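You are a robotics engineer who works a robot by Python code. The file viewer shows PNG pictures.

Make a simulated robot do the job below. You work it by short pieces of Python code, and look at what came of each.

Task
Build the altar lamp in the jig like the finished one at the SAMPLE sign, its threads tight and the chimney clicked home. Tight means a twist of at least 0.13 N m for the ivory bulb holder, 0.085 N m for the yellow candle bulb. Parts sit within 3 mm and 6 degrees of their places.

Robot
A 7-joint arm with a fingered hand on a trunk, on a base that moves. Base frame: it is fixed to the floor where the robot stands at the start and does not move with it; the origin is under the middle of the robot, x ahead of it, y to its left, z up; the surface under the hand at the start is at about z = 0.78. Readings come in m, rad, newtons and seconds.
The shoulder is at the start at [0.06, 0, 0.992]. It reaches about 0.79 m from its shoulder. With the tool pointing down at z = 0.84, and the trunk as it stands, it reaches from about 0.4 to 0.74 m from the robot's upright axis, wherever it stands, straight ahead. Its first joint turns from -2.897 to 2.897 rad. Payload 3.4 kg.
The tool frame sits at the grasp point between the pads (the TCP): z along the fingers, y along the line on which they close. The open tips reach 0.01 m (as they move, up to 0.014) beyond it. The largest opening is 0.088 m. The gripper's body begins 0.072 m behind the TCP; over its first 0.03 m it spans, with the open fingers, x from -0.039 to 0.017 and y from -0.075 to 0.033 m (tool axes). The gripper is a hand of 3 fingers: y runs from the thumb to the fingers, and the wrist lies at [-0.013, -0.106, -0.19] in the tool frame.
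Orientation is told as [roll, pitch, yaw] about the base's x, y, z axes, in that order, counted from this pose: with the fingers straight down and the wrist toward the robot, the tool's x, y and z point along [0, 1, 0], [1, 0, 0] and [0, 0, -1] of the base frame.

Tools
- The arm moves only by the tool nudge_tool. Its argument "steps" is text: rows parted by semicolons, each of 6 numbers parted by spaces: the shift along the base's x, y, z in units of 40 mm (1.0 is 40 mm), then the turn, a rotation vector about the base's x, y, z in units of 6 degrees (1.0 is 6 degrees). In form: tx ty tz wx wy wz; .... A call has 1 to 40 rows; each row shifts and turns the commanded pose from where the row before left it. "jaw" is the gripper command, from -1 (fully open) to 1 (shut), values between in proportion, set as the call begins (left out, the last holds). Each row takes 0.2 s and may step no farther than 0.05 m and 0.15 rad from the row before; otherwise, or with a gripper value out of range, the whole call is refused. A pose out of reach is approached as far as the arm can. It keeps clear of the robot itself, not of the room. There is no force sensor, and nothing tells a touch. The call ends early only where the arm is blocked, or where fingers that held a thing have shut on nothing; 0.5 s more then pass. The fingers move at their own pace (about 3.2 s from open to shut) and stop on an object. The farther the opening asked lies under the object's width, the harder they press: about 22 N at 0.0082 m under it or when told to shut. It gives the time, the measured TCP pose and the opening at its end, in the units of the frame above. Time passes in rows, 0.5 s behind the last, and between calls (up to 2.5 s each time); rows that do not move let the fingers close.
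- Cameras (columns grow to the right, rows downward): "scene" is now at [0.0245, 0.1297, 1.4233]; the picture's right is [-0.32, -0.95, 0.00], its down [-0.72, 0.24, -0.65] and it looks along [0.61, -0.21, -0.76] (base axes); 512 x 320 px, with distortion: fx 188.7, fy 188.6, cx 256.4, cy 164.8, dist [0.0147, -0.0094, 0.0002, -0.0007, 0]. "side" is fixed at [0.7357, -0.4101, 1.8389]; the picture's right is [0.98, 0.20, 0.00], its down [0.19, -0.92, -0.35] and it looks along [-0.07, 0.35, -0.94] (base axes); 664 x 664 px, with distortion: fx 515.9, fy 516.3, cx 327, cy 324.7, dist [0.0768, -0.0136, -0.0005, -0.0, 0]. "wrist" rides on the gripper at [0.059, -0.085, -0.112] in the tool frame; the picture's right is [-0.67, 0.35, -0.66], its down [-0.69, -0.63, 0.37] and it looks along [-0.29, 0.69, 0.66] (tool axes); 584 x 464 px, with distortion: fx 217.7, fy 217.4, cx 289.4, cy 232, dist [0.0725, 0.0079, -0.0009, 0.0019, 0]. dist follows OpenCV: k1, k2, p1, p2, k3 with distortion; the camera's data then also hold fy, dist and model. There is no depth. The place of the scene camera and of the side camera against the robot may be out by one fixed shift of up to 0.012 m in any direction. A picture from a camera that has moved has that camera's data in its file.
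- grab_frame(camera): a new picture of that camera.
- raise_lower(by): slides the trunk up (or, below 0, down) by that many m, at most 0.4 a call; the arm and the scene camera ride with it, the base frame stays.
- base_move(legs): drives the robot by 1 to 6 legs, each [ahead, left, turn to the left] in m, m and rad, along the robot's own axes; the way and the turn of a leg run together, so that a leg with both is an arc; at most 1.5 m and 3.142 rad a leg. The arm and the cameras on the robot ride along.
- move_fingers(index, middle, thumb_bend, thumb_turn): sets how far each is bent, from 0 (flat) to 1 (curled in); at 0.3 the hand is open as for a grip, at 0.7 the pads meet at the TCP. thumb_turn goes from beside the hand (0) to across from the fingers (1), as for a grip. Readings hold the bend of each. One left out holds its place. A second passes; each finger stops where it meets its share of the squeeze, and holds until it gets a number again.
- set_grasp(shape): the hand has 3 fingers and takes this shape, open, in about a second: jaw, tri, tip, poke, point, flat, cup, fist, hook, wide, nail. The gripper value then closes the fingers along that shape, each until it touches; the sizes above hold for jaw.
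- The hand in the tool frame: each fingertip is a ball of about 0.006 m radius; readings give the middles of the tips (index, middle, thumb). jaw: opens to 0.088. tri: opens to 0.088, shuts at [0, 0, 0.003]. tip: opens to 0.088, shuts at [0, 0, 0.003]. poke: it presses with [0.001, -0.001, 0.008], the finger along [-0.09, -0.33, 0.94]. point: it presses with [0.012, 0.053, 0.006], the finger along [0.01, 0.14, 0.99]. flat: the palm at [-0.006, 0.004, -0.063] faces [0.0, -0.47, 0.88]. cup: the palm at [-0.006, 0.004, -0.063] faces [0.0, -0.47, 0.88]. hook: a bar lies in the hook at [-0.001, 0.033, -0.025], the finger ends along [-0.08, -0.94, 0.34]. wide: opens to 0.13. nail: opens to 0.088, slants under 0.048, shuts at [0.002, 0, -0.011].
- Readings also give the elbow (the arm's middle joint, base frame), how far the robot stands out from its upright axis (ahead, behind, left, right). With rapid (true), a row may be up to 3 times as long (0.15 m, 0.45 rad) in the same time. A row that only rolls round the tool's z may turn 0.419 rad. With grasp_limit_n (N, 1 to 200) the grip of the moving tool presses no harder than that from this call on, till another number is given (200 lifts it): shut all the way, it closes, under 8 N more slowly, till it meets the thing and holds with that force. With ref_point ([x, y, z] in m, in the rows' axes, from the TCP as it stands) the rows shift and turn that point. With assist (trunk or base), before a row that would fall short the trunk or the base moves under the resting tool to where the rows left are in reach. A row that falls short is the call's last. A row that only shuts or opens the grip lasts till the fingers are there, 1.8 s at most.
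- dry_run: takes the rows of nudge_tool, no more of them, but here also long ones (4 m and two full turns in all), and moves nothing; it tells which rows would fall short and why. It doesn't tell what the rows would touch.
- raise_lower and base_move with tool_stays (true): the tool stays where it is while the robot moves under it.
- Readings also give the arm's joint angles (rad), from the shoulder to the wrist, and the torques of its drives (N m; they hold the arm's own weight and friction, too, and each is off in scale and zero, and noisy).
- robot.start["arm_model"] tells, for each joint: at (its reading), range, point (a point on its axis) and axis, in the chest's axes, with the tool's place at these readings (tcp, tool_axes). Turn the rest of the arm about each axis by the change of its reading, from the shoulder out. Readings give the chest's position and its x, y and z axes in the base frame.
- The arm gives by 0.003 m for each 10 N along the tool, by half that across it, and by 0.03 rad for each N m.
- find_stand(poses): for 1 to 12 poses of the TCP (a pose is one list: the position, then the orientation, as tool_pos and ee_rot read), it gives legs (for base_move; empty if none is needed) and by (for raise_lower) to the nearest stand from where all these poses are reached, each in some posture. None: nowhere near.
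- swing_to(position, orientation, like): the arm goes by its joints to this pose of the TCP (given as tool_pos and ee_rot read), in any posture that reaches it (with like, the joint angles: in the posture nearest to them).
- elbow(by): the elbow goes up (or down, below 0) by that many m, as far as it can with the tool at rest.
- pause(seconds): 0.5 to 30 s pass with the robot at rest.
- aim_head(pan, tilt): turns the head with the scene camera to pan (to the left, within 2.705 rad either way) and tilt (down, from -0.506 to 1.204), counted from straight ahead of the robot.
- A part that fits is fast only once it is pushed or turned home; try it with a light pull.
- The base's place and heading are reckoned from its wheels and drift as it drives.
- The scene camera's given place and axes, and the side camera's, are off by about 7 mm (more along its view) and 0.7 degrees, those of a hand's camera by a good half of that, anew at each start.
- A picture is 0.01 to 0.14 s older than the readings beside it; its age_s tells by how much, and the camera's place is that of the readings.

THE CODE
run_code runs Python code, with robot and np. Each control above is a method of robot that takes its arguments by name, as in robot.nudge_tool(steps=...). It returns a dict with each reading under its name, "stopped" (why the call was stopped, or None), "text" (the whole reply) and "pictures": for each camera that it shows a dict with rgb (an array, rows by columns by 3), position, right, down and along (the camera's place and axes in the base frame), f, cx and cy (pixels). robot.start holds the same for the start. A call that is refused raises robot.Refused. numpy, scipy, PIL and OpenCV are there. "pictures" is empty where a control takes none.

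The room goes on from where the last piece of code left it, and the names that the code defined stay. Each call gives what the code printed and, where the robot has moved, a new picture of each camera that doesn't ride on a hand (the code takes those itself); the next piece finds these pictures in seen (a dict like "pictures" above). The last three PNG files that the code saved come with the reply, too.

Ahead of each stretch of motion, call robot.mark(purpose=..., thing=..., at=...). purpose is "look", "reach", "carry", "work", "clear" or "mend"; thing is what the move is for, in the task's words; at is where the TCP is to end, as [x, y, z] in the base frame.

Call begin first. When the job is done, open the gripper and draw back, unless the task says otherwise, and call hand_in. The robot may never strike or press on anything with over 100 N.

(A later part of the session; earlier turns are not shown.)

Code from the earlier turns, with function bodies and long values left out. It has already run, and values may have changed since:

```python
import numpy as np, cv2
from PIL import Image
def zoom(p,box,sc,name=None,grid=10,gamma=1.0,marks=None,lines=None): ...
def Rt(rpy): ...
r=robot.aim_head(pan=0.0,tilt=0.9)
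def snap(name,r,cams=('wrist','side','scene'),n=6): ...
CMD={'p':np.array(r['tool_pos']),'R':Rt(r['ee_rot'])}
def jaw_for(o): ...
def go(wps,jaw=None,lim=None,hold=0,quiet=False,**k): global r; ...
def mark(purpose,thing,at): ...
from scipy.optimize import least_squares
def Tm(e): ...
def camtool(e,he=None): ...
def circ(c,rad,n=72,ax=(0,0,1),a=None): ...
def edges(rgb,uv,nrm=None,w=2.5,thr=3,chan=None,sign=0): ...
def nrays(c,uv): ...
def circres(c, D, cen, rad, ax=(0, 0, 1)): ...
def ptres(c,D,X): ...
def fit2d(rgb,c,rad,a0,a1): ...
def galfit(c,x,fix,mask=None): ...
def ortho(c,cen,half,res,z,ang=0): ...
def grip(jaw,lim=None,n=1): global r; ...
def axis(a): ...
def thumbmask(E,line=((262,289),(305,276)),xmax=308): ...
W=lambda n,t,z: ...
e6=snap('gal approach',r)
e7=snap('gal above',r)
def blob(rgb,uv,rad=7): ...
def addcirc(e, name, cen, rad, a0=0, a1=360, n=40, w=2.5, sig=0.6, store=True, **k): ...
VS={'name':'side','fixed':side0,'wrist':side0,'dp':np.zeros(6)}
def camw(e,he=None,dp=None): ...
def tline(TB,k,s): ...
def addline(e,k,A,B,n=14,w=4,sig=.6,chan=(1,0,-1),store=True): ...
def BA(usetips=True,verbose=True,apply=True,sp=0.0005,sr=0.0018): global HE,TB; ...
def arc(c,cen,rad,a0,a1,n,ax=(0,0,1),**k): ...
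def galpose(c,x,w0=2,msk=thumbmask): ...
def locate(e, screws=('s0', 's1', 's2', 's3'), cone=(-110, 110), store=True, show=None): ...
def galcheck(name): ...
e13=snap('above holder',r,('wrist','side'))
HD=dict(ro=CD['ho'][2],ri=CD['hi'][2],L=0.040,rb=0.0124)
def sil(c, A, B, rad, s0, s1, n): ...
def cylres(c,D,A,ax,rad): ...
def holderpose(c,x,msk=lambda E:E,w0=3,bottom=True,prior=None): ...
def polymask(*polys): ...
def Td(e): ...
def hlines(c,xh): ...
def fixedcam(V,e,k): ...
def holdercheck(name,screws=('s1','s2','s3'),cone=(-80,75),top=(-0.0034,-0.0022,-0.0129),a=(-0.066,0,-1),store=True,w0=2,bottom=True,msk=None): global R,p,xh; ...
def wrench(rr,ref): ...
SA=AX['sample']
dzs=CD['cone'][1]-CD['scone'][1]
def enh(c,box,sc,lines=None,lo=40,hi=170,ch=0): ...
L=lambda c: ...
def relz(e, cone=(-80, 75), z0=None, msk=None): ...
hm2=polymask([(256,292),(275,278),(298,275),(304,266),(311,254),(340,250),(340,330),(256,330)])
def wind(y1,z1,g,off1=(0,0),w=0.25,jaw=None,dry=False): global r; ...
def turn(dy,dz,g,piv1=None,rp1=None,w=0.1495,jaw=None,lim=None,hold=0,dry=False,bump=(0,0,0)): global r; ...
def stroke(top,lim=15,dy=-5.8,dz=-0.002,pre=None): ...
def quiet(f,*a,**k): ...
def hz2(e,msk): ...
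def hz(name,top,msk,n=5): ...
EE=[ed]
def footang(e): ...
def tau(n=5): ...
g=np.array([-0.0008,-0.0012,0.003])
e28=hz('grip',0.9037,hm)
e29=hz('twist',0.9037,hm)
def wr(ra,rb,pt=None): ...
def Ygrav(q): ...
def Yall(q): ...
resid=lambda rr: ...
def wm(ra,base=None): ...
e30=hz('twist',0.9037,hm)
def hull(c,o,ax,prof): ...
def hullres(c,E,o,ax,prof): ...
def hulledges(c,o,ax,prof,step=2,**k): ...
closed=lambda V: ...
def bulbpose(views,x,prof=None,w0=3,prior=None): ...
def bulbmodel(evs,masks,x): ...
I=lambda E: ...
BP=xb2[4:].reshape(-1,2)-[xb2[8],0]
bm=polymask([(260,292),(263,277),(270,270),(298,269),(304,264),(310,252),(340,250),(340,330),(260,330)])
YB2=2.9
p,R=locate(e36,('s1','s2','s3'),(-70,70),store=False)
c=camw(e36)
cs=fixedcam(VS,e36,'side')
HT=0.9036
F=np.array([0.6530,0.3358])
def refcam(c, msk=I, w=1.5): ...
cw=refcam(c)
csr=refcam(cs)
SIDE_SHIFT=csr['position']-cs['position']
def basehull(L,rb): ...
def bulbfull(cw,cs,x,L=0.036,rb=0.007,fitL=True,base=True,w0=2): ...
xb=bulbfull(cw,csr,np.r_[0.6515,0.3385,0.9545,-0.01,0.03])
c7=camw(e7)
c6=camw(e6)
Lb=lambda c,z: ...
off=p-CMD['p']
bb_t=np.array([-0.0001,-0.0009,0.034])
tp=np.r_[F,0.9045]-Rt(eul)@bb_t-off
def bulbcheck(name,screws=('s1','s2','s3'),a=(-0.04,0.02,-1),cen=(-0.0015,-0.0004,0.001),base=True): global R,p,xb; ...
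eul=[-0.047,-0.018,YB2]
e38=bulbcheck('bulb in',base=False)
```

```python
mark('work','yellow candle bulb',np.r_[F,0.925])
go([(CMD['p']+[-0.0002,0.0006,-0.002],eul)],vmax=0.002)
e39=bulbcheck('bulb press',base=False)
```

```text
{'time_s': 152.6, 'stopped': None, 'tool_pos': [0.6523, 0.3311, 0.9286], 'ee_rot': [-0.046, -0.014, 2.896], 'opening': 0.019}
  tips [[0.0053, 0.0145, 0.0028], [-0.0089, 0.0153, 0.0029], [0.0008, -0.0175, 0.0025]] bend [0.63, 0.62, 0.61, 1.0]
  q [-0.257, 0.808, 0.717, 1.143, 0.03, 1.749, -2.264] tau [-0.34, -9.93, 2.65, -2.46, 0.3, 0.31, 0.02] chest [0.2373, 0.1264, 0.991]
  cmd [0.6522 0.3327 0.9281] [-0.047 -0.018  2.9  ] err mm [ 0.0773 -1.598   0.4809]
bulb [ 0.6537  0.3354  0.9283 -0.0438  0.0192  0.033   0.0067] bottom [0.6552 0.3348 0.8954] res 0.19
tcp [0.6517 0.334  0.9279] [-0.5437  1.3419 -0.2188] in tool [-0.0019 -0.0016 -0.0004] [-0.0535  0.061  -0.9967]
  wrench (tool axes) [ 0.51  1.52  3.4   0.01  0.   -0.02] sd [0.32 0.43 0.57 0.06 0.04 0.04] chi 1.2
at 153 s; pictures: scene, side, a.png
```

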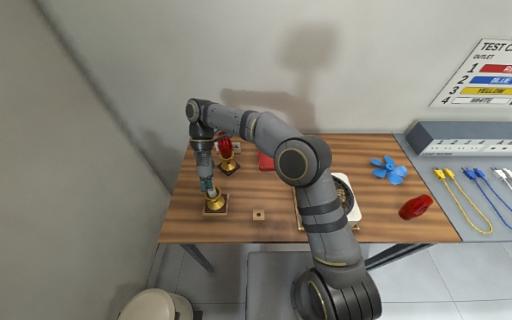

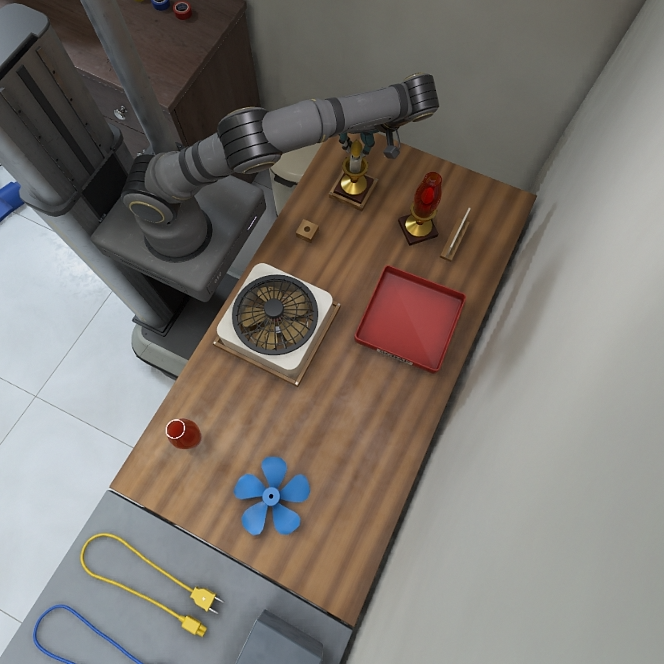

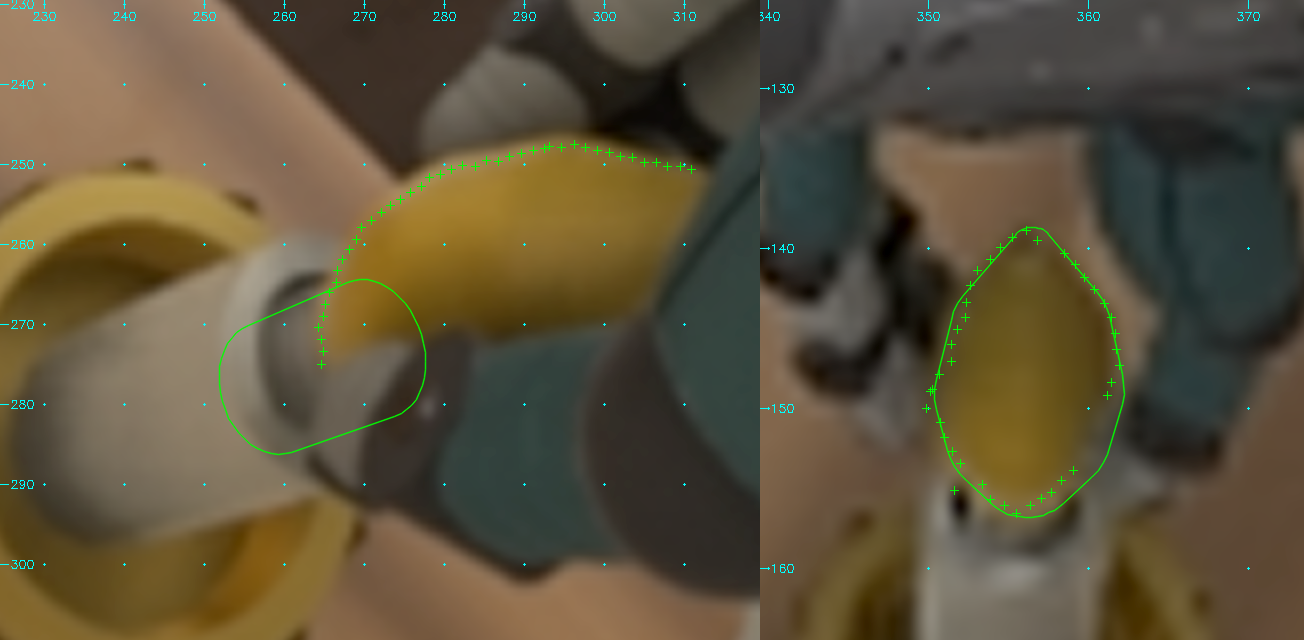

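```python
def bz(name,z0,msk=None,e=None):
    if e is None: e=snap(name,r,('wrist','side'),n=5)
    yaw=e['r']['ee_rot'][2]
    p,R=quiet(locate,e,('s0','s1','s2','s3'),(-70,70),store=False);c=camw(e);up_=np.array([0,0,1.]);m=msk or bm
    v=c['position'][:2]-F;u=np.array([-v[1],v[0]])/np.linalg.norm(v);x=np.array([z0,0.])
    for w in (3,1.3):
        E=m(hulledges(c,np.r_[F+u*x[1],x[0]],up_,BP,w=w,step=1.2,chan=(.2,.6,-1),sign=-1,thr=6))
        x=least_squares(lambda x:hullres(c,E,np.r_[F+u*x[1],x[0]],up_,BP),x,x_scale=1e-3,loss='soft_l1',f_scale=.3).x
    print(e['name'],'yaw',yaw,'z %.2f side-off %.2f'%(x[0]*1e3,x[1]*1e3),'in tool',(R.T@(np.r_[F+u*x[1],x[0]]-p)*1e3).round(2));wm(e['r']);e['bz']=x[0]
    return e
def show(es,box=(225,225,325,315),sc=4.6): Image.fromarray(np.hstack([zoom(e['wrist'],box,sc,gamma=.8) for e in es])).save('a.png')
bz('',0.9285,e=e38);bz('',0.9285,e=e39)
g=np.array([-0.0012,-0.0008,0.001]);print(CMD['p']+Rt(CMD['e'])@g)
turn(-1.7,-0.001,g,piv1=F-[0.0002,0.0003],w=0.12);e40=bz('bulb t1',0.928)
turn(-3.2,-0.0015,g,dry=True);turn(-3.4,-0.0015,g,dry=True)
show([e39,e40])
```

```text
Traceback (most recent call last):
  File "code70", line 13, in <module>
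    bz('',0.9285,e=e38);bz('',0.9285,e=e39)
    ~~^^^^^^^^^^^^^^^^^
  File "code70", line 5, in bz
    p,R=quiet(locate,e,('s0','s1','s2','s3'),(-70,70),store=False);c=camw(e);up_=np.array([0,0,1.]);m=msk or bm
        ~~~~~^^^^^^^^^^^^^^^^^^^^^^^^^^^^^^^^^^^^^^^^^^^^^^^^^^^^^
  File "code48", line 4, in quiet
    with contextlib.redirect_stdout(io.StringIO()): return f(*a,**k)
                                                           ~^^^^^^^^
  File "code25", line 11, in locate
    px=c['rgb'][int(round(b[1])),int(round(b[0]))].astype(float)
                    ~~~~~^^^^^^
ValueError: cannot convert float NaN to integer
at 153 s; pictures: none, as the robot has not moved
```

```python
_blob=blob
def blob(rgb,uv,rad=7):
    with np.errstate(all='ignore'): b=_blob(rgb,uv,rad)
    if not np.all(np.isfinite(b)) or (225<uv[0]<330 and 250<uv[1]<312): raise ValueError
    return b
bz('',0.9285,e=e38);bz('',0.9285,e=e39)
g=np.array([-0.0012,-0.0008,0.001]);print(CMD['p']+Rt(CMD['e'])@g)
turn(-1.7,-0.001,g,piv1=F-[0.0002,0.0003],w=0.12);e40=bz('bulb t1',0.928)
turn(-3.2,-0.0015,g,dry=True);turn(-3.4,-0.0015,g,dry=True)
show([e39,e40])
```

```text
bulb in yaw 2.895 z 927.61 side-off -0.02 in tool [-1.73 -0.32  1.28]
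  wrench (tool axes) [ 1.94 -0.48 -0.08 -0.02 -0.   -0.09] sd [0.32 0.43 0.57 0.06 0.04 0.04] chi 1.9
bulb press yaw 2.896 z 927.67 side-off -0.01 in tool [-2.01 -0.85  0.31]
  wrench (tool axes) [ 0.51  1.52  3.4   0.01  0.   -0.02] sd [0.32 0.43 0.57 0.06 0.04 0.04] chi 1.2
[0.6533 0.3337 0.9272]
{'time_s': 156.3, 'stopped': None, 'tool_pos': [0.651, 0.337, 0.9275], 'ee_rot': [-0.044, -0.016, 1.197], 'opening': 0.0204}
  tips [[0.0053, 0.0145, 0.0028], [-0.0098, 0.0156, 0.0029], [0.0008, -0.0175, 0.0025]] bend [0.63, 0.62, 0.6, 1.0]
  q [0.003, 0.122, 0.656, 2.018, 0.658, 0.63, -1.302] tau [-0.3, -5.48, 0.86, -4.61, 0.47, -0.67, 0.06] chest [0.2375, 0.1268, 0.9919]
  cmd [0.6519 0.3367 0.9271] [-0.047 -0.018  1.2  ] err mm [-0.9227  0.3189  0.3809]
  pivot [0.6528 0.3355 0.9262]
bulb t1 yaw 1.197 z 927.36 side-off 0.08 in tool [-1.42 -0.82 -0.15]
  wrench (tool axes) [-1.62  2.85  2.32  0.   -0.01  0.1 ] sd [0.32 0.62 0.79 0.06 0.04 0.04] chi 1.9
23 every row is in reach
24 every row is in reach
at 156 s; pictures: scene, side, a.png
```

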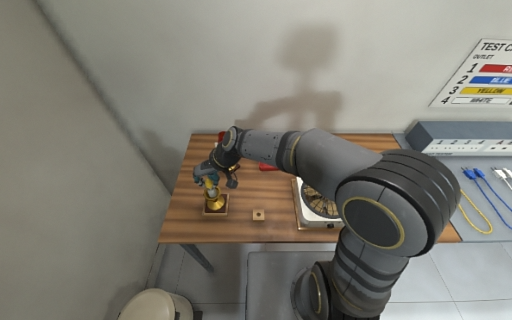

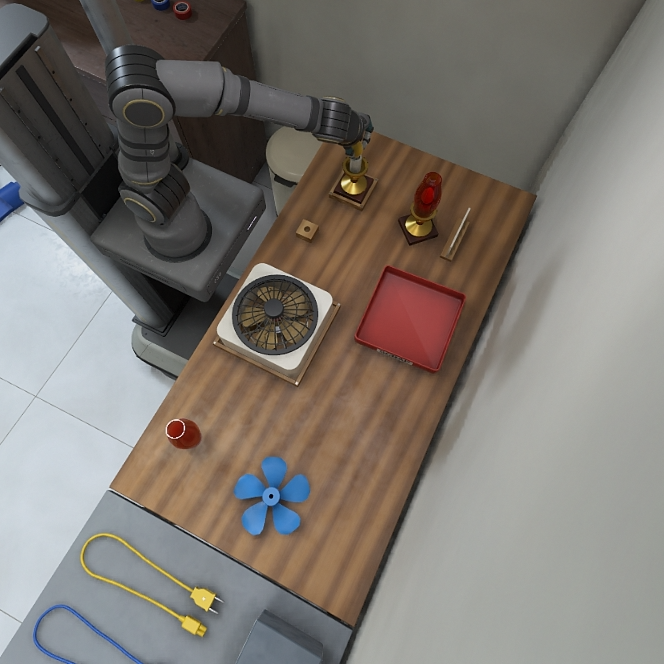

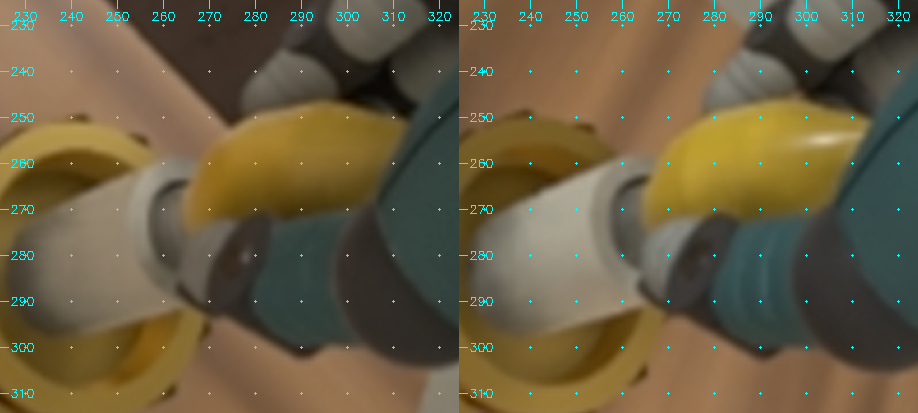

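```python
g=np.array([-0.0013,-0.0002,0.001])
turn(-3.4,-0.0004,g,piv1=F+[0.0005,-0.0012],w=0.13,bump=(-0.0002,0.0004,-0.0003));e41=bz('bulb t2',0.9265)
show([e39,e40,e41])
```

```text
{'time_s': 162.4, 'stopped': None, 'tool_pos': [0.6557, 0.3321, 0.9259], 'ee_rot': [-0.04, -0.018, -2.204], 'opening': 0.0191}
  tips [[0.0054, 0.0151, 0.0029], [-0.0098, 0.0156, 0.0029], [0.0004, -0.0172, 0.002]] bend [0.62, 0.61, 0.61, 1.0]
  q [-0.846, 0.812, 0.101, 0.974, -0.218, 2.009, 2.843] tau [-0.95, -12.5, 0.74, -4.42, 0.21, 0.63, -0.03] chest [0.2375, 0.1267, 0.9943]
  cmd [0.6545 0.3337 0.9267] [-0.047 -0.018 -2.2  ] err mm [ 1.2199 -1.5601 -0.8191]
  pivot [0.6535 0.3346 0.9258]
bulb t2 yaw -2.204 z 925.62 side-off -0.14 in tool [-1.65 -0.17  0.61]
  wrench (tool axes) [-1.6  -0.39 -1.27  0.   -0.   -0.01] sd [0.3  0.5  0.56 0.06 0.04 0.04] chi 2.3
at 162 s; pictures: scene, side, a.png
```

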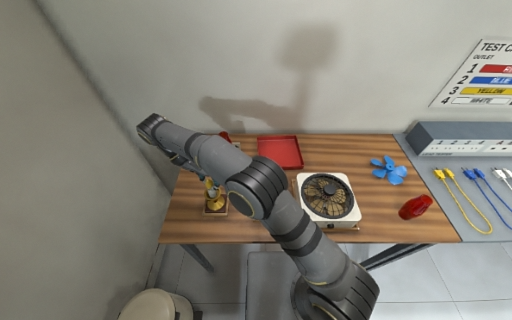

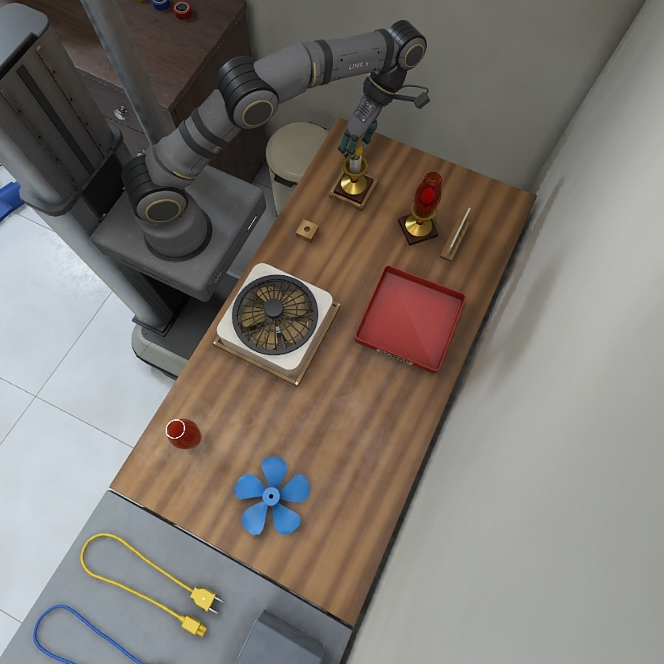

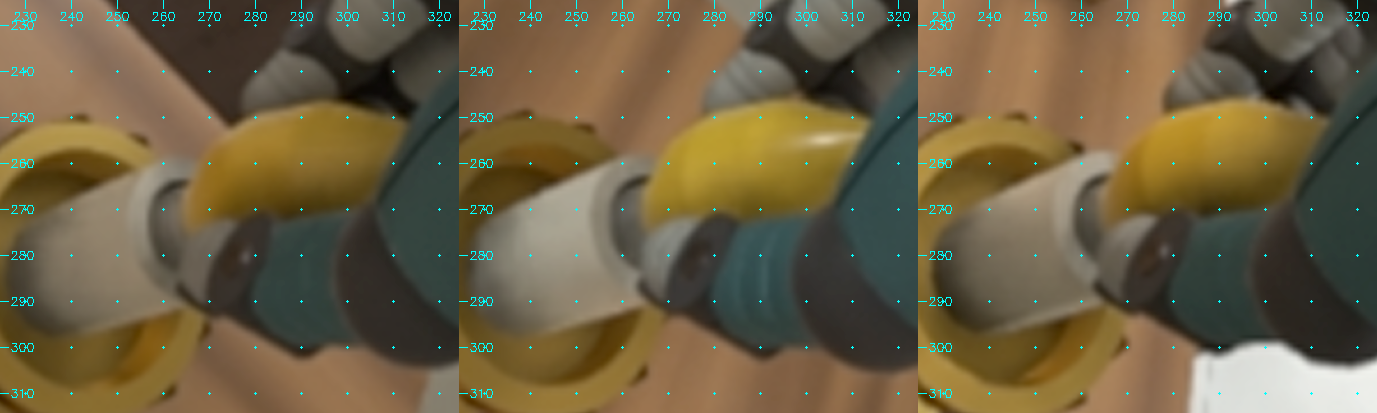

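```python
grip(jaw_for(0.040));e42=bz('bulb rel',0.9256,hm2)
g=np.array([-0.0010,-0.0004,0.002])
wind(3.1,0.9285,g,off1=(0.0003,-0.0019),jaw=jaw_for(0.046));e43=bz('open',0.9256,hm2)
def sidez(e,z0):
    cs=fixedcam(VS,e,'side');cs['position']=cs['position']+SIDE_SHIFT;x=np.array([z0,0]);up_=np.array([0,0,1.])
    for w in (1.5,1.2):
        E=hulledges(cs,np.r_[F+[x[1],0],x[0]],up_,BP,w=w,step=.7,chan=(0,.8,-1),sign=-1,thr=4)
        x=least_squares(lambda x:hullres(cs,E,np.r_[F+[x[1],0],x[0]],up_,BP)+.25,x,x_scale=1e-3,loss='soft_l1',f_scale=.3).x
    print('side z',x*1e3)
sidez(e38,0.928);sidez(e43,0.9256)
show([e41,e42,e43])
Image.fromarray(np.hstack([zoom(e['side'],(338,132,374,175),14,gamma=.8) for e in (e38,e43)])).save('b.png')
```

```text
{'time_s': 163.8, 'stopped': None, 'tool_pos': [0.6553, 0.3324, 0.9264], 'ee_rot': [-0.04, -0.018, -2.204], 'opening': 0.0391}
  tips [[0.0048, 0.0261, 0.003], [-0.0098, 0.0265, 0.0049], [0.0001, -0.0268, 0.0038]] bend [0.52, 0.51, 0.53, 1.0]
  q [-0.846, 0.812, 0.101, 0.972, -0.218, 2.009, 2.843] tau [0.02, -11.9, 0.79, -3.96, -0.12, 0.51, 0.06] chest [0.2374, 0.1268, 0.9943]
  cmd [0.6545 0.3337 0.9267] [-0.047 -0.018 -2.2  ] err mm [ 0.8199 -1.2601 -0.3191]
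bulb rel yaw -2.204 z 925.79 side-off -0.14 in tool [-1.12 -0.1   0.86]
  wrench (tool axes) [-0.03  0.26  0.21 -0.    0.01  0.03] sd [0.3  0.5  0.56 0.06 0.04 0.04] chi 0.9
{'time_s': 169.1, 'stopped': None, 'tool_pos': [0.6526, 0.3339, 0.9284], 'ee_rot': [0.003, 0.002, 3.098], 'opening': 0.0447}
  tips [[0.0046, 0.0287, 0.0029], [-0.01, 0.029, 0.0041], [-0.0008, -0.0294, 0.0039]] bend [0.49, 0.49, 0.5, 1.0]
  q [-0.541, 0.796, 0.337, 1.023, 0.127, 1.887, -2.506] tau [-0.43, -11.23, 1.57, -4.31, 0.19, 0.49, 0.0] chest [0.2375, 0.1266, 0.9943]
  cmd [0.6529 0.3329 0.9285] [0.  0.  3.1] err mm [-0.2588  0.9825 -0.1   ]
open yaw 3.098 z 925.52 side-off 0.06 in tool [-0.3  -0.34  2.37]
  wrench (tool axes) [ 0.09  0.15  0.15  0.    0.01 -0.08] sd [0.31 0.47 0.56 0.06 0.04 0.04] chi 2.2
side z [929.4108  -0.1388]
side z [926.3324   0.1461]
at 169 s; pictures: scene, side, a.png, b.png
```

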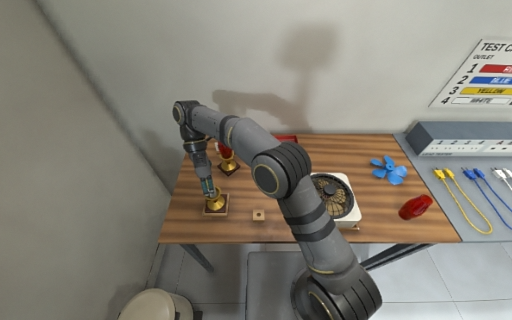

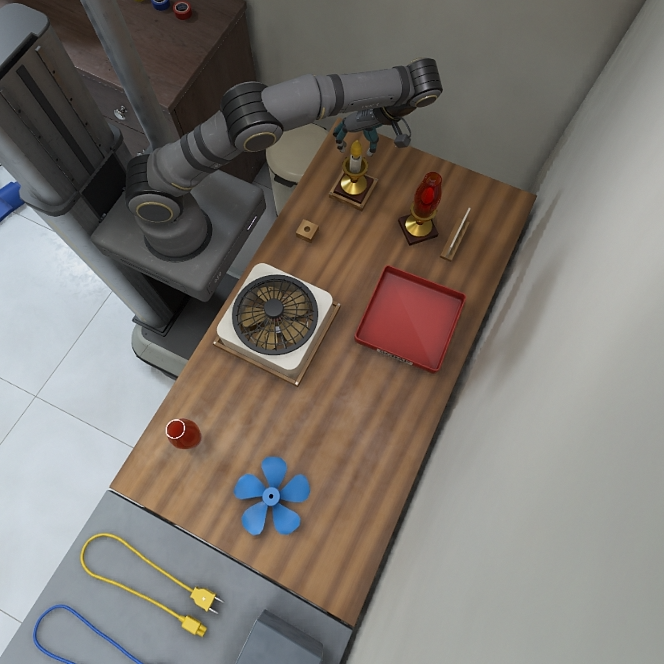

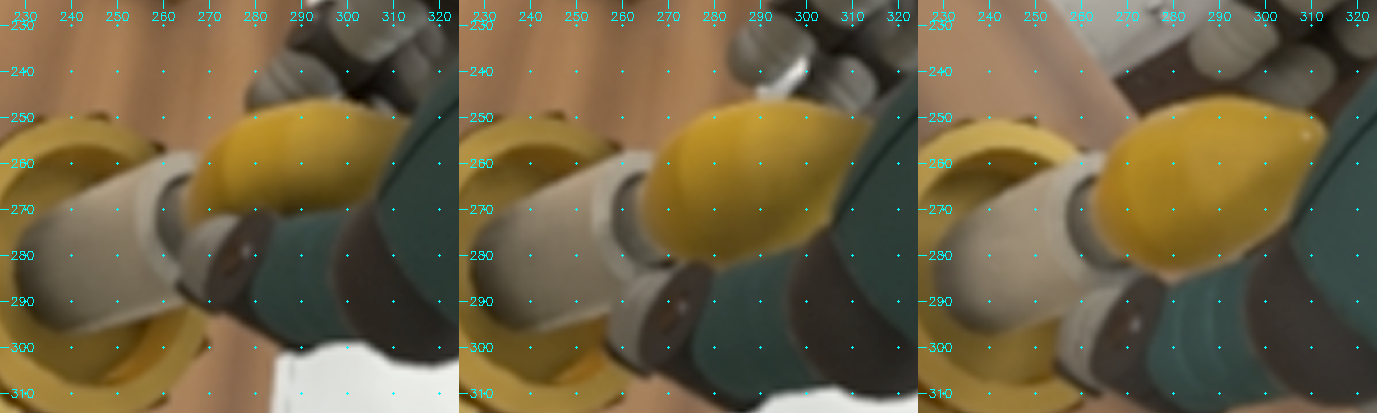

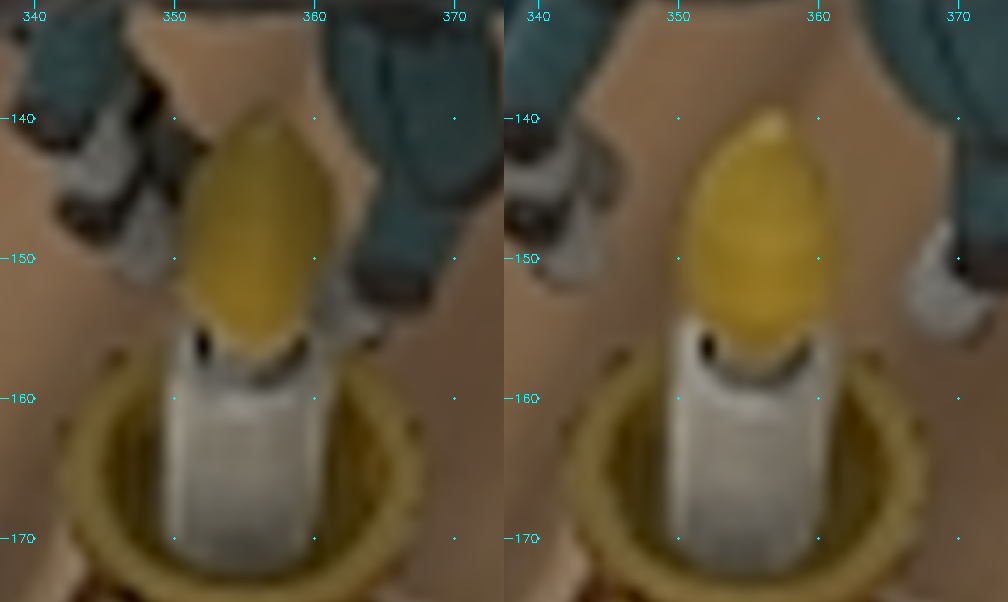

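```python
grip(1,10);e44=bz('grip',0.9256)
turn(-3.9,-0.0018,g,piv1=F+[0.0002,-0.0005],w=0.14,bump=(-0.0003,0.0008,-0.0005));e45=bz('bulb t3',0.924)
show([e43,e44,e45])
```

```text
{'time_s': 171.0, 'stopped': None, 'tool_pos': [0.6525, 0.3339, 0.928], 'ee_rot': [0.005, 0.002, 3.098], 'opening': 0.02}
  tips [[0.0051, 0.0148, 0.0034], [-0.009, 0.0151, 0.0032], [0.0008, -0.017, 0.0017]] bend [0.62, 0.62, 0.6, 1.0]
  q [-0.541, 0.796, 0.337, 1.023, 0.127, 1.887, -2.506] tau [0.26, -12.61, 1.67, -4.14, 0.24, 0.38, 0.03] chest [0.2374, 0.1267, 0.9942]
  cmd [0.6529 0.3329 0.9285] [0.  0.  3.1] err mm [-0.3588  0.9825 -0.5   ]
grip yaw 3.098 z 925.47 side-off 0.11 in tool [-0.42 -0.5   1.88]
  wrench (tool axes) [-0.11 -0.64 -1.1   0.01 -0.   -0.02] sd [0.31 0.47 0.56 0.06 0.04 0.04] chi 2.0
{'time_s': 177.3, 'stopped': None, 'tool_pos': [0.6539, 0.336, 0.9264], 'ee_rot': [0.003, 0.003, -0.803], 'opening': 0.0183}
  tips [[0.005, 0.0152, 0.0048], [-0.0098, 0.0139, 0.0028], [0.0009, -0.0182, 0.0023]] bend [0.62, 0.62, 0.6, 1.0]
  q [-0.84, 0.309, 0.269, 1.756, -0.77, 1.251, 1.957] tau [-0.74, -8.5, 1.32, -5.0, -0.3, 0.17, 0.1] chest [0.2373, 0.1266, 0.994]
  cmd [0.6542 0.3357 0.9267] [ 0.   0.  -0.8] err mm [-0.296   0.2902 -0.3   ]
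  pivot [0.6532 0.3353 0.9247]
bulb t3 yaw -0.803 z 923.90 side-off 0.09 in tool [-0.8  -0.4   2.65]
  wrench (tool axes) [-0.08 -1.41 -1.56 -0.02 -0.01  0.07] sd [0.36 0.38 0.58 0.06 0.04 0.04] chi 2.1
at 177 s; pictures: scene, side, a.png
```

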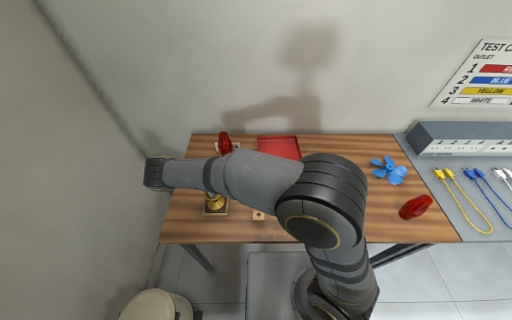

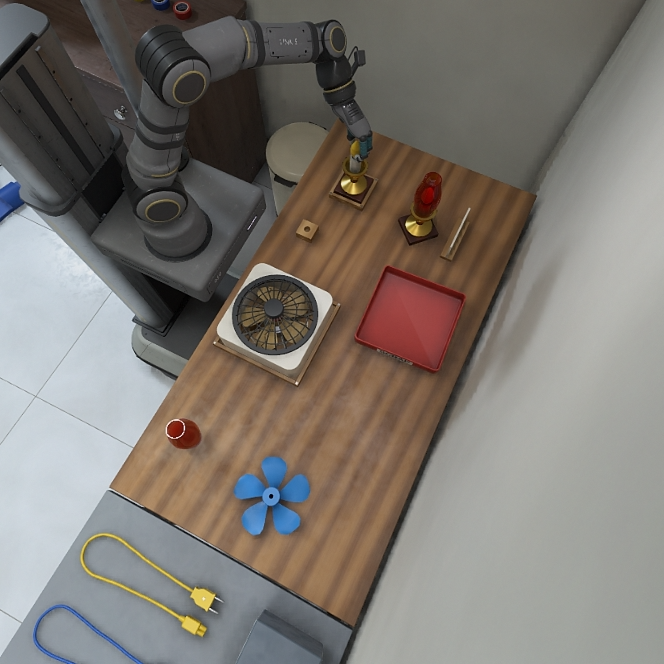

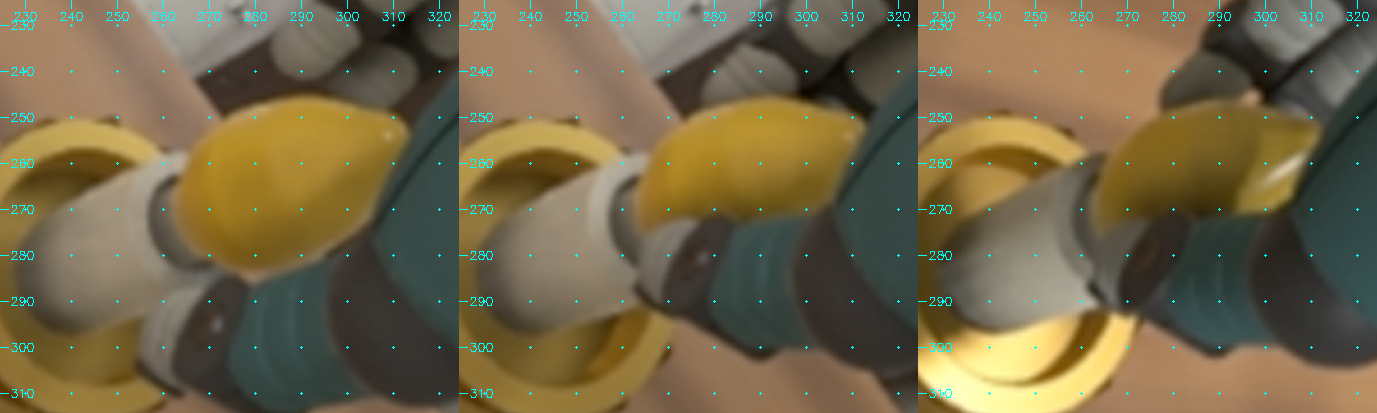

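```python
grip(jaw_for(0.040));e46=bz('rel',0.9239,hm2)
g=np.array([-0.0008,-0.0007,0.002])
wind(2.9,0.9262,g,off1=(0.0003,-0.0019),jaw=jaw_for(0.046));e47=bz('open',0.9239,hm2)
grip(1,14);e48=bz('grip',0.9239)
turn(-2.0,-0.0016,g,piv1=F+[-0.0002,-0.0003],w=0.13);e49=bz('bulb t4',0.923)
show([e47,e48,e49])
```

```text
{'time_s': 179.3, 'stopped': None, 'tool_pos': [0.6541, 0.3363, 0.9263], 'ee_rot': [0.003, 0.003, -0.803], 'opening': 0.0382}
  tips [[0.0062, 0.0269, 0.004], [-0.0098, 0.0256, 0.0043], [-0.0008, -0.0271, 0.0029]] bend [0.51, 0.52, 0.52, 1.0]
  q [-0.84, 0.311, 0.269, 1.752, -0.77, 1.253, 1.957] tau [0.11, -7.83, 0.7, -4.51, -0.47, 0.07, 0.05] chest [0.2371, 0.1267, 0.994]
  cmd [0.6542 0.3357 0.9267] [ 0.   0.  -0.8] err mm [-0.096   0.5902 -0.4   ]
rel yaw -0.803 z 924.14 side-off -0.04 in tool [-0.9  -0.19  2.48]
  wrench (tool axes) [ 0.5   0.51  0.6  -0.01 -0.01 -0.02] sd [0.36 0.38 0.58 0.06 0.04 0.04] chi 1.4
{'time_s': 183.4, 'stopped': None, 'tool_pos': [0.6549, 0.3314, 0.927], 'ee_rot': [0.005, 0.005, 2.901], 'opening': 0.0446}
  tips [[0.0049, 0.0288, 0.0036], [-0.0093, 0.0282, 0.0039], [-0.0001, -0.0299, 0.0029]] bend [0.49, 0.49, 0.5, 1.0]
  q [-0.501, 0.749, 0.316, 1.105, 0.222, 1.791, -2.377] tau [0.4, -11.79, 1.89, -3.79, 0.24, 0.41, -0.01] chest [0.2375, 0.1266, 0.9942]
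  cmd [0.6524 0.3333 0.9262] [0.  0.  2.9] err mm [ 2.4711 -1.8907  0.8   ]
open yaw 2.901 z 924.01 side-off 0.11 in tool [-0.81  0.86  1.71]
  wrench (tool axes) [ 0.19 -0.08 -0.09  0.01 -0.01 -0.08] sd [0.32 0.44 0.55 0.06 0.04 0.04] chi 2.3
{'time_s': 185.2, 'stopped': None, 'tool_pos': [0.6544, 0.3311, 0.9268], 'ee_rot': [0.005, 0.005, 2.901], 'opening': 0.0177}
  tips [[0.0053, 0.0131, 0.0036], [-0.009, 0.0133, 0.0026], [0.0001, -0.0179, 0.0016]] bend [0.64, 0.63, 0.59, 1.0]
  q [-0.501, 0.747, 0.316, 1.108, 0.222, 1.789, -2.377] tau [0.27, -11.52, 1.64, -4.9, 0.33, 0.11, 0.01] chest [0.2373, 0.1265, 0.9942]
  cmd [0.6524 0.3333 0.9262] [0.  0.  2.9] err mm [ 1.9711 -2.1907  0.6   ]
grip yaw 2.901 z 922.87 side-off 0.99 in tool [-2.06 -0.19  2.85]
  wrench (tool axes) [-1.04 -1.5  -0.8  -0.01 -0.    0.  ] sd [0.32 0.44 0.55 0.06 0.04 0.04] chi 1.1
{'time_s': 189.2, 'stopped': None, 'tool_pos': [0.6528, 0.3383, 0.9227], 'ee_rot': [0.004, 0.003, 0.904], 'opening': 0.0165}
  tips [[0.0059, 0.0132, 0.0041], [-0.009, 0.0133, 0.0026], [0.0001, -0.0179, 0.0016]] bend [0.63, 0.63, 0.59, 1.0]
  q [-0.524, 0.059, 0.155, 2.072, 0.607, 0.506, -0.949] tau [0.58, -6.35, -0.03, -4.17, -0.02, -0.47, 0.01] chest [0.2385, 0.1281, 0.9923]
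  cmd [0.6526 0.3365 0.9246] [0.  0.  0.9] err mm [ 0.1915  1.7544 -1.9   ]
  pivot [0.6528 0.3355 0.9226]
bulb t4 yaw 0.904 z 923.04 side-off 0.06 in tool [-0.83 -1.91  0.44]
  wrench (tool axes) [-1.74 -0.58  0.86  0.01 -0.02  0.03] sd [0.31 0.66 0.72 0.06 0.04 0.04] chi 2.2
at 189 s; pictures: scene, side, a.png
```

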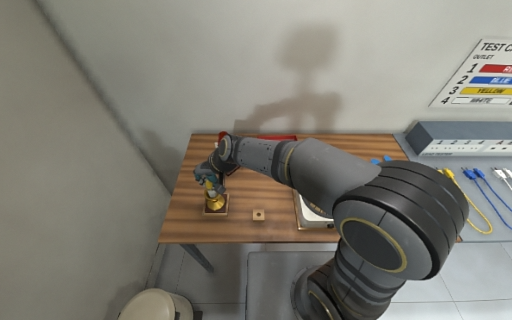

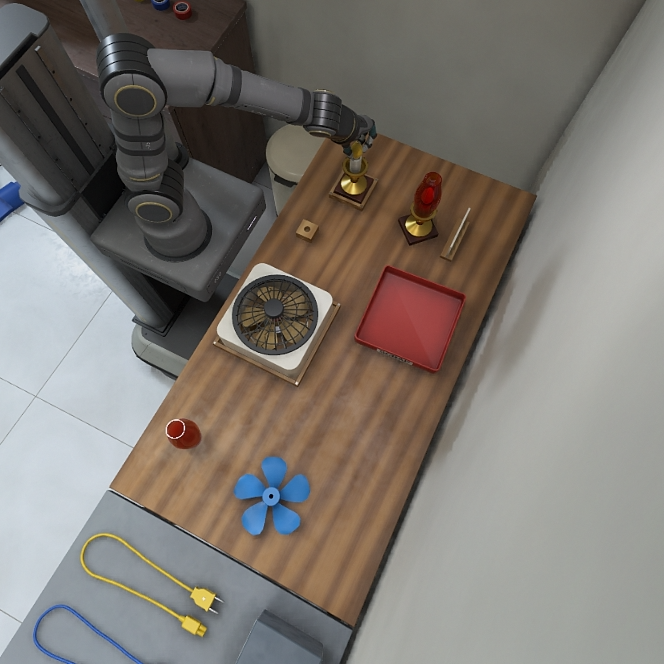

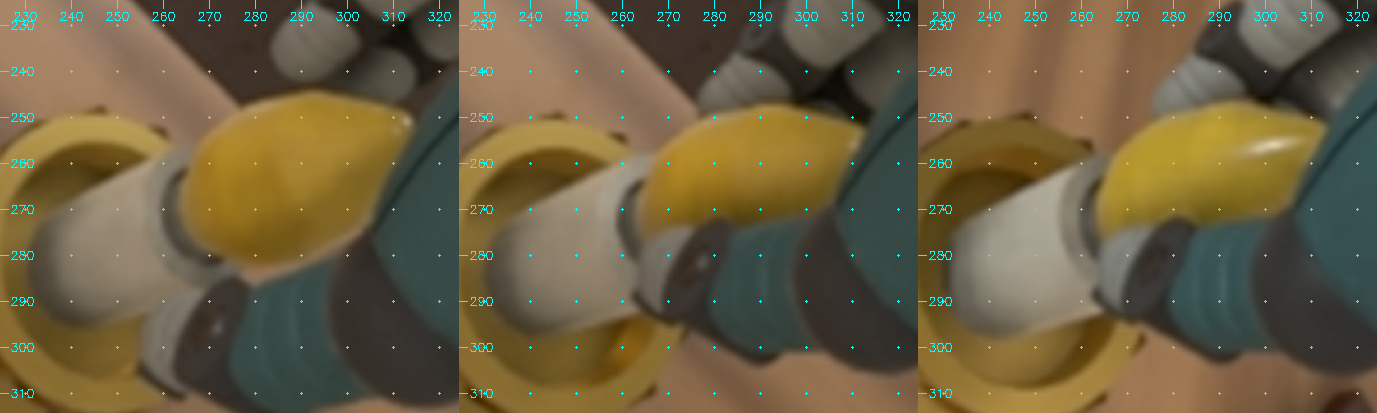

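```python
def shift(ea,eb,box=(268,272,300,302)):
    f=lambda e:cv2.GaussianBlur(np.log(e['wrist']['rgb'].astype(np.float32)+20),(0,0),.8)
    def gm(e):
        a=f(e);a=cv2.resize(a[250:320,250:320],None,fx=8,fy=8,interpolation=cv2.INTER_CUBIC)
        return np.sqrt((cv2.Sobel(a,-1,1,0)**2+cv2.Sobel(a,-1,0,1)**2).sum(2))
    A,Bm=gm(ea),gm(eb);x0,y0,x1,y1=[(v-250)*8 for v in box]
    m=cv2.matchTemplate(Bm[y0-48:y1+48,x0-48:x1+48],A[y0:y1,x0:x1],cv2.TM_CCOEFF_NORMED);l=cv2.minMaxLoc(m)[3]
    return (np.array(l)-48)/8
print('holder ref',shift(e28,e29),shift(e28,e30),[shift(EE[0],e) for e in EE[1:4]])
g=np.array([-0.0004,-0.0009,0.002])
EB=[e49]
def step(dy=-0.25,dz=-0.00018):
    turn(dy,dz,g,piv1=F+[-0.0001,-0.0005],w=0.09);e=bz('bulb step',EB[-1]['bz']);EB.append(e)
    w=quiet(wm,r);s=shift(e49,e);t=np.array(r['fingertips']);print('  thumb shift',s,'idx-mid',t[0,1]-t[1,1])
    return w[5]>0.11 or np.linalg.norm(s)>1.3 or abs(t[0,1]-t[1,1])>0.0022
for i in range(7):
    if step(): break
show([e49]+EB[-2:])
```

```text
holder ref [2. 1.] [1. 0.] [array([1.   , 1.875]), array([0.   , 0.875]), array([2., 1.])]
{'time_s': 190.7, 'stopped': None, 'tool_pos': [0.6528, 0.3376, 0.9232], 'ee_rot': [0.002, 0.002, 0.653], 'opening': 0.0158}
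  tips [[0.0059, 0.0132, 0.0041], [-0.0087, 0.0125, 0.0036], [0.0001, -0.0179, 0.0016]] bend [0.64, 0.63, 0.59, 1.0]
  q [-0.588, 0.016, 0.161, 2.122, 0.267, 0.379, -0.38] tau [0.79, -5.48, -0.28, -4.02, -0.26, -0.25, 0.03] chest [0.2385, 0.1282, 0.9923]
  cmd [0.6534 0.3362 0.9244] [0.   0.   0.65] err mm [-0.5744  1.4369 -1.22  ]
  pivot [0.6529 0.3353 0.9224]
bulb step yaw 0.653 z 922.78 side-off 0.94 in tool [-1.11 -1.34  1.11]
  wrench (tool axes) [-2.25 -1.38  0.95  0.01 -0.02  0.07] sd [0.36 0.68 0.77 0.06 0.04 0.04] chi 3.0
  thumb shift [ 0.    -0.875] idx-mid 0.0006999999999999992
{'time_s': 192.2, 'stopped': None, 'tool_pos': [0.6532, 0.3352, 0.9244], 'ee_rot': [-0.001, 0.002, 0.399], 'opening': 0.0157}
  tips [[0.0052, 0.0122, 0.0041], [-0.0087, 0.0125, 0.0036], [0.0001, -0.0179, 0.0016]] bend [0.63, 0.63, 0.59, 1.0]
  q [-0.644, 0.009, 0.187, 2.129, -0.286, 0.382, 0.403] tau [0.67, -5.29, 0.0, -4.11, -0.32, -0.21, 0.0] chest [0.2385, 0.1282, 0.9923]
  cmd [0.6536 0.336  0.9242] [0.  0.  0.4] err mm [-0.3732 -0.8189  0.16  ]
  pivot [0.6529 0.3353 0.9222]
bulb step yaw 0.399 z 923.83 side-off 1.33 in tool [-1.04 -2.01  0.58]
  wrench (tool axes) [-1.87  0.61  1.55 -0.01 -0.02  0.01] sd [0.36 0.7  0.78 0.06 0.04 0.04] chi 2.5
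  thumb shift [ 0.    -0.875] idx-mid -0.0002999999999999999
{'time_s': 193.6, 'stopped': None, 'tool_pos': [0.6536, 0.3353, 0.9239], 'ee_rot': [-0.002, 0.001, 0.149], 'opening': 0.0172}
  tips [[0.0055, 0.0126, 0.0033], [-0.0086, 0.013, 0.0029], [0.0001, -0.0179, 0.0016]] bend [0.64, 0.63, 0.6, 1.0]
  q [-0.7, 0.031, 0.216, 2.107, -0.649, 0.515, 0.998] tau [0.39, -5.37, 0.1, -4.1, -0.29, 0.22, 0.03] chest [0.2386, 0.1282, 0.9923]
  cmd [0.6537 0.3358 0.9241] [0.   0.   0.15] err mm [-0.1301 -0.53   -0.16  ]
  pivot [0.6529 0.3353 0.9221]
bulb step yaw 0.149 z 923.31 side-off 1.40 in tool [-1.4  -2.19  0.53]
  wrench (tool axes) [-1.79 -0.39  0.71 -0.01 -0.02  0.06] sd [0.33 0.69 0.75 0.06 0.04 0.04] chi 2.5
  thumb shift [0.125 1.   ] idx-mid -0.0003999999999999993
{'time_s': 194.9, 'stopped': None, 'tool_pos': [0.6532, 0.3347, 0.923], 'ee_rot': [-0.003, -0.001, -0.094], 'opening': 0.0167}
  tips [[0.0047, 0.0128, 0.0034], [-0.0086, 0.0141, 0.0037], [0.0001, -0.0167, 0.0022]] bend [0.64, 0.63, 0.59, 1.0]
  q [-0.75, 0.075, 0.236, 2.058, -0.789, 0.698, 1.358] tau [-0.5, -5.23, 0.7, -3.52, -0.07, 0.45, 0.04] chest [0.2388, 0.1282, 0.9923]
  cmd [0.6538 0.3356 0.9239] [ 0.   0.  -0.1] err mm [-0.6354 -0.9082 -0.88  ]
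  pivot [0.6529 0.3353 0.9219]
bulb step yaw -0.094 z 923.27 side-off 1.67 in tool [-1.11 -1.76  0.41]
  wrench (tool axes) [-1.61 -2.2   0.99 -0.03 -0.02  0.09] sd [0.35 0.59 0.7  0.06 0.04 0.04] chi 3.4
  thumb shift [ 0.125 -0.875] idx-mid -0.001299999999999999
{'time_s': 196.1, 'stopped': None, 'tool_pos': [0.6534, 0.3349, 0.9227], 'ee_rot': [-0.001, -0.002, -0.346], 'opening': 0.0167}
  tips [[0.0047, 0.0128, 0.0034], [-0.0079, 0.0137, 0.0025], [0.0001, -0.0167, 0.0022]] bend [0.64, 0.63, 0.59, 1.0]
  q [-0.799, 0.148, 0.246, 1.97, -0.82, 0.899, 1.609] tau [-0.2, -5.62, 0.44, -3.34, 0.0, 0.6, -0.02] chest [0.2388, 0.1283, 0.9923]
  cmd [0.6539 0.3354 0.9237] [ 0.    0.   -0.35] err mm [-0.4826 -0.4671 -1.    ]
  pivot [0.6529 0.3353 0.9217]
bulb step yaw -0.346 z 922.54 side-off 1.47 in tool [-1.07 -1.73  0.25]
  wrench (tool axes) [-2.51 -1.65  1.47 -0.01 -0.01  0.06] sd [0.36 0.49 0.65 0.06 0.04 0.04] chi 2.8
  thumb shift [ 0.125 -1.   ] idx-mid -0.0008999999999999998
{'time_s': 197.4, 'stopped': None, 'tool_pos': [0.6533, 0.3347, 0.9226], 'ee_rot': [0.003, -0.001, -0.605], 'opening': 0.0167}
  tips [[0.0047, 0.0128, 0.0034], [-0.0079, 0.0137, 0.0025], [0.0001, -0.0167, 0.0022]] bend [0.64, 0.63, 0.59, 1.0]
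  q [-0.845, 0.234, 0.241, 1.862, -0.803, 1.094, 1.82] tau [-0.31, -6.81, 0.85, -3.46, 0.14, 0.63, -0.03] chest [0.2389, 0.1283, 0.9923]
  cmd [0.6539 0.3351 0.9235] [ 0.   0.  -0.6] err mm [-0.5687 -0.422  -0.92  ]
  pivot [0.6529 0.3353 0.9215]
bulb step yaw -0.605 z 922.69 side-off 1.23 in tool [-0.99 -1.58  0.43]
  wrench (tool axes) [-2.94 -1.98  0.7   0.01 -0.01  0.06] sd [0.37 0.42 0.61 0.06 0.04 0.04] chi 2.0
  thumb shift [ 0.125 -1.   ] idx-mid -0.0008999999999999998
{'time_s': 198.7, 'stopped': None, 'tool_pos': [0.6531, 0.3344, 0.9225], 'ee_rot': [-0.002, 0.001, -0.845], 'opening': 0.0167}
  tips [[0.0047, 0.0128, 0.0034], [-0.0081, 0.013, 0.0031], [0.0012, -0.0168, 0.0018]] bend [0.64, 0.63, 0.6, 1.0]
  q [-0.878, 0.326, 0.225, 1.738, -0.752, 1.272, 1.983] tau [-0.26, -7.62, 0.76, -3.65, 0.1, 0.54, 0.02] chest [0.2389, 0.1283, 0.9923]
  cmd [0.6538 0.3349 0.9233] [ 0.    0.   -0.85] err mm [-0.6945 -0.4878 -0.84  ]
  pivot [0.6529 0.3353 0.9213]
bulb step yaw -0.845 z 922.16 side-off 0.85 in tool [-0.85 -1.36  0.78]
  wrench (tool axes) [-2.26 -1.    1.04  0.01 -0.01  0.09] sd [0.36 0.38 0.58 0.06 0.04 0.04] chi 1.9
  thumb shift [-0.125 -1.875] idx-mid -0.0001999999999999988
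at 199 s; pictures: scene, side, a.png
```

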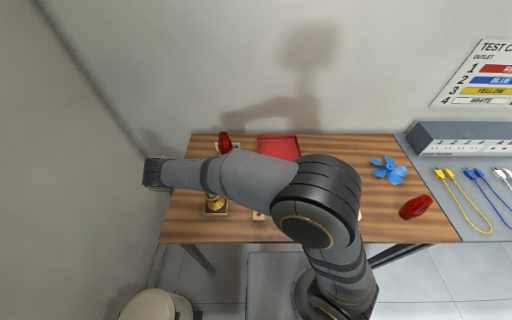

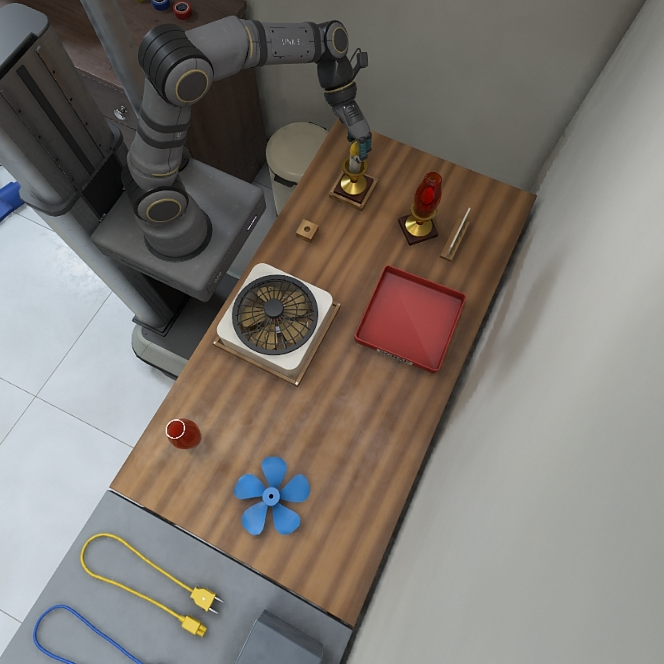

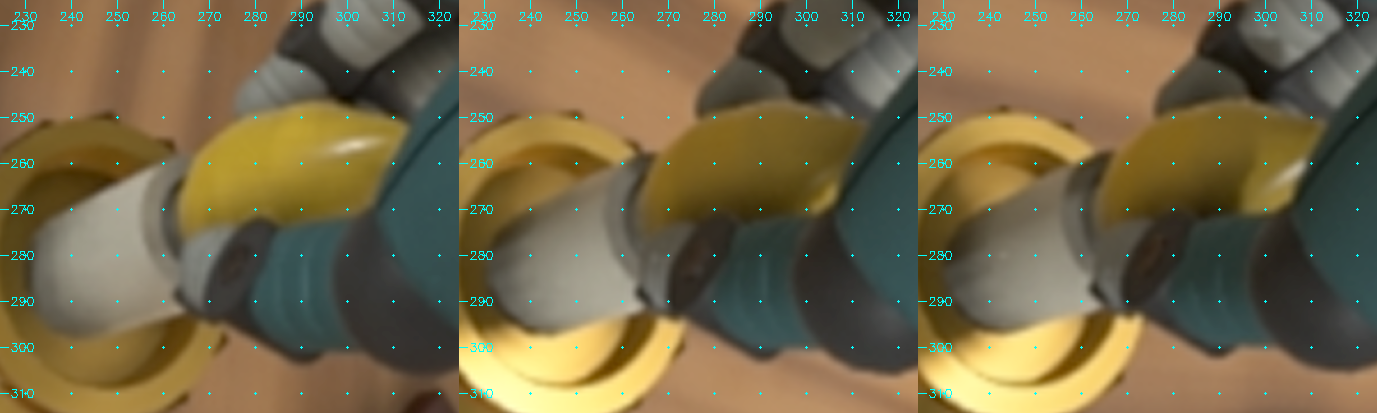

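```python
g=np.array([-0.0013,-0.0014,0.002])
def step(dy=-0.25,dz=-0.00018):
    turn(dy,dz,g,piv1=F+[0.0001,-0.0006],w=0.09);e=bz('bulb step',EB[-1]['bz']);EB.append(e)
    w=quiet(wm,r);t=np.array(r['fingertips']);print('  idx-mid',t[0,1]-t[1,1])
    return w[5]>0.115 or abs(t[0,1]-t[1,1])>0.0022 or abs(t[2,0])>0.0016
for i in range(3):
    if step(): break
show(EB[-3:])
```

```text
{'time_s': 199.9, 'stopped': None, 'tool_pos': [0.6558, 0.3338, 0.9223], 'ee_rot': [0.0, 0.001, -1.095], 'opening': 0.0158}
  tips [[0.0061, 0.0134, 0.0039], [-0.0085, 0.0144, 0.0043], [0.0003, -0.018, 0.0028]] bend [0.63, 0.63, 0.59, 1.0]
  q [-0.902, 0.422, 0.199, 1.602, -0.686, 1.431, 2.138] tau [-0.09, -8.33, 0.51, -4.31, -0.36, 0.13, 0.13] chest [0.2385, 0.1282, 0.9923]
  cmd [0.6549 0.3345 0.9232] [ 0.   0.  -1.1] err mm [ 0.9064 -0.742  -0.86  ]
  pivot [0.6531 0.3352 0.9212]
bulb step yaw -1.095 z 922.56 side-off 0.01 in tool [-1.21 -1.48  0.54]
  wrench (tool axes) [ 0.67  0.19  1.32 -0.02 -0.    0.08] sd [0.35 0.37 0.56 0.06 0.04 0.04] chi 2.1
  idx-mid -0.0009999999999999992
{'time_s': 201.3, 'stopped': None, 'tool_pos': [0.6548, 0.3332, 0.9223], 'ee_rot': [0.003, 0.002, -1.352], 'opening': 0.0158}
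  tips [[0.0061, 0.0134, 0.0039], [-0.0092, 0.0136, 0.0043], [0.0003, -0.018, 0.0028]] bend [0.63, 0.63, 0.59, 1.0]
  q [-0.918, 0.515, 0.168, 1.463, -0.602, 1.578, 2.295] tau [0.13, -9.29, 0.97, -4.49, -0.34, 0.06, 0.1] chest [0.2386, 0.1282, 0.9923]
  cmd [0.6547 0.3341 0.923 ] [ 0.    0.   -1.35] err mm [ 0.125  -0.9187 -0.68  ]
  pivot [0.6531 0.3352 0.921 ]
bulb step yaw -1.352 z 922.02 side-off -0.05 in tool [-1.39 -1.68  0.41]
  wrench (tool axes) [ 0.88 -0.48  0.95 -0.01 -0.    0.04] sd [0.34 0.38 0.55 0.06 0.04 0.04] chi 1.7
  idx-mid -0.0001999999999999988
{'time_s': 202.8, 'stopped': None, 'tool_pos': [0.6548, 0.3327, 0.9221], 'ee_rot': [0.004, 0.001, -1.598], 'opening': 0.0157}
  tips [[0.005, 0.0118, 0.0038], [-0.0092, 0.0143, 0.0036], [0.0003, -0.018, 0.0028]] bend [0.63, 0.63, 0.6, 1.0]
  q [-0.92, 0.6, 0.136, 1.326, -0.506, 1.707, 2.445] tau [-0.16, -10.5, 0.99, -4.06, -0.06, -0.18, 0.08] chest [0.2386, 0.1281, 0.9923]
  cmd [0.6544 0.3338 0.9228] [ 0.   0.  -1.6] err mm [ 0.4414 -1.0626 -0.7   ]
  pivot [0.6531 0.3352 0.9208]
bulb step yaw -1.598 z 922.00 side-off 0.12 in tool [-1.57 -1.56  0.34]
  wrench (tool axes) [ 0.72 -1.64  1.72  0.02 -0.    0.04] sd [0.33 0.41 0.54 0.06 0.04 0.04] chi 1.8
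  idx-mid -0.0025000000000000005
at 203 s; pictures: scene, side, a.png
```

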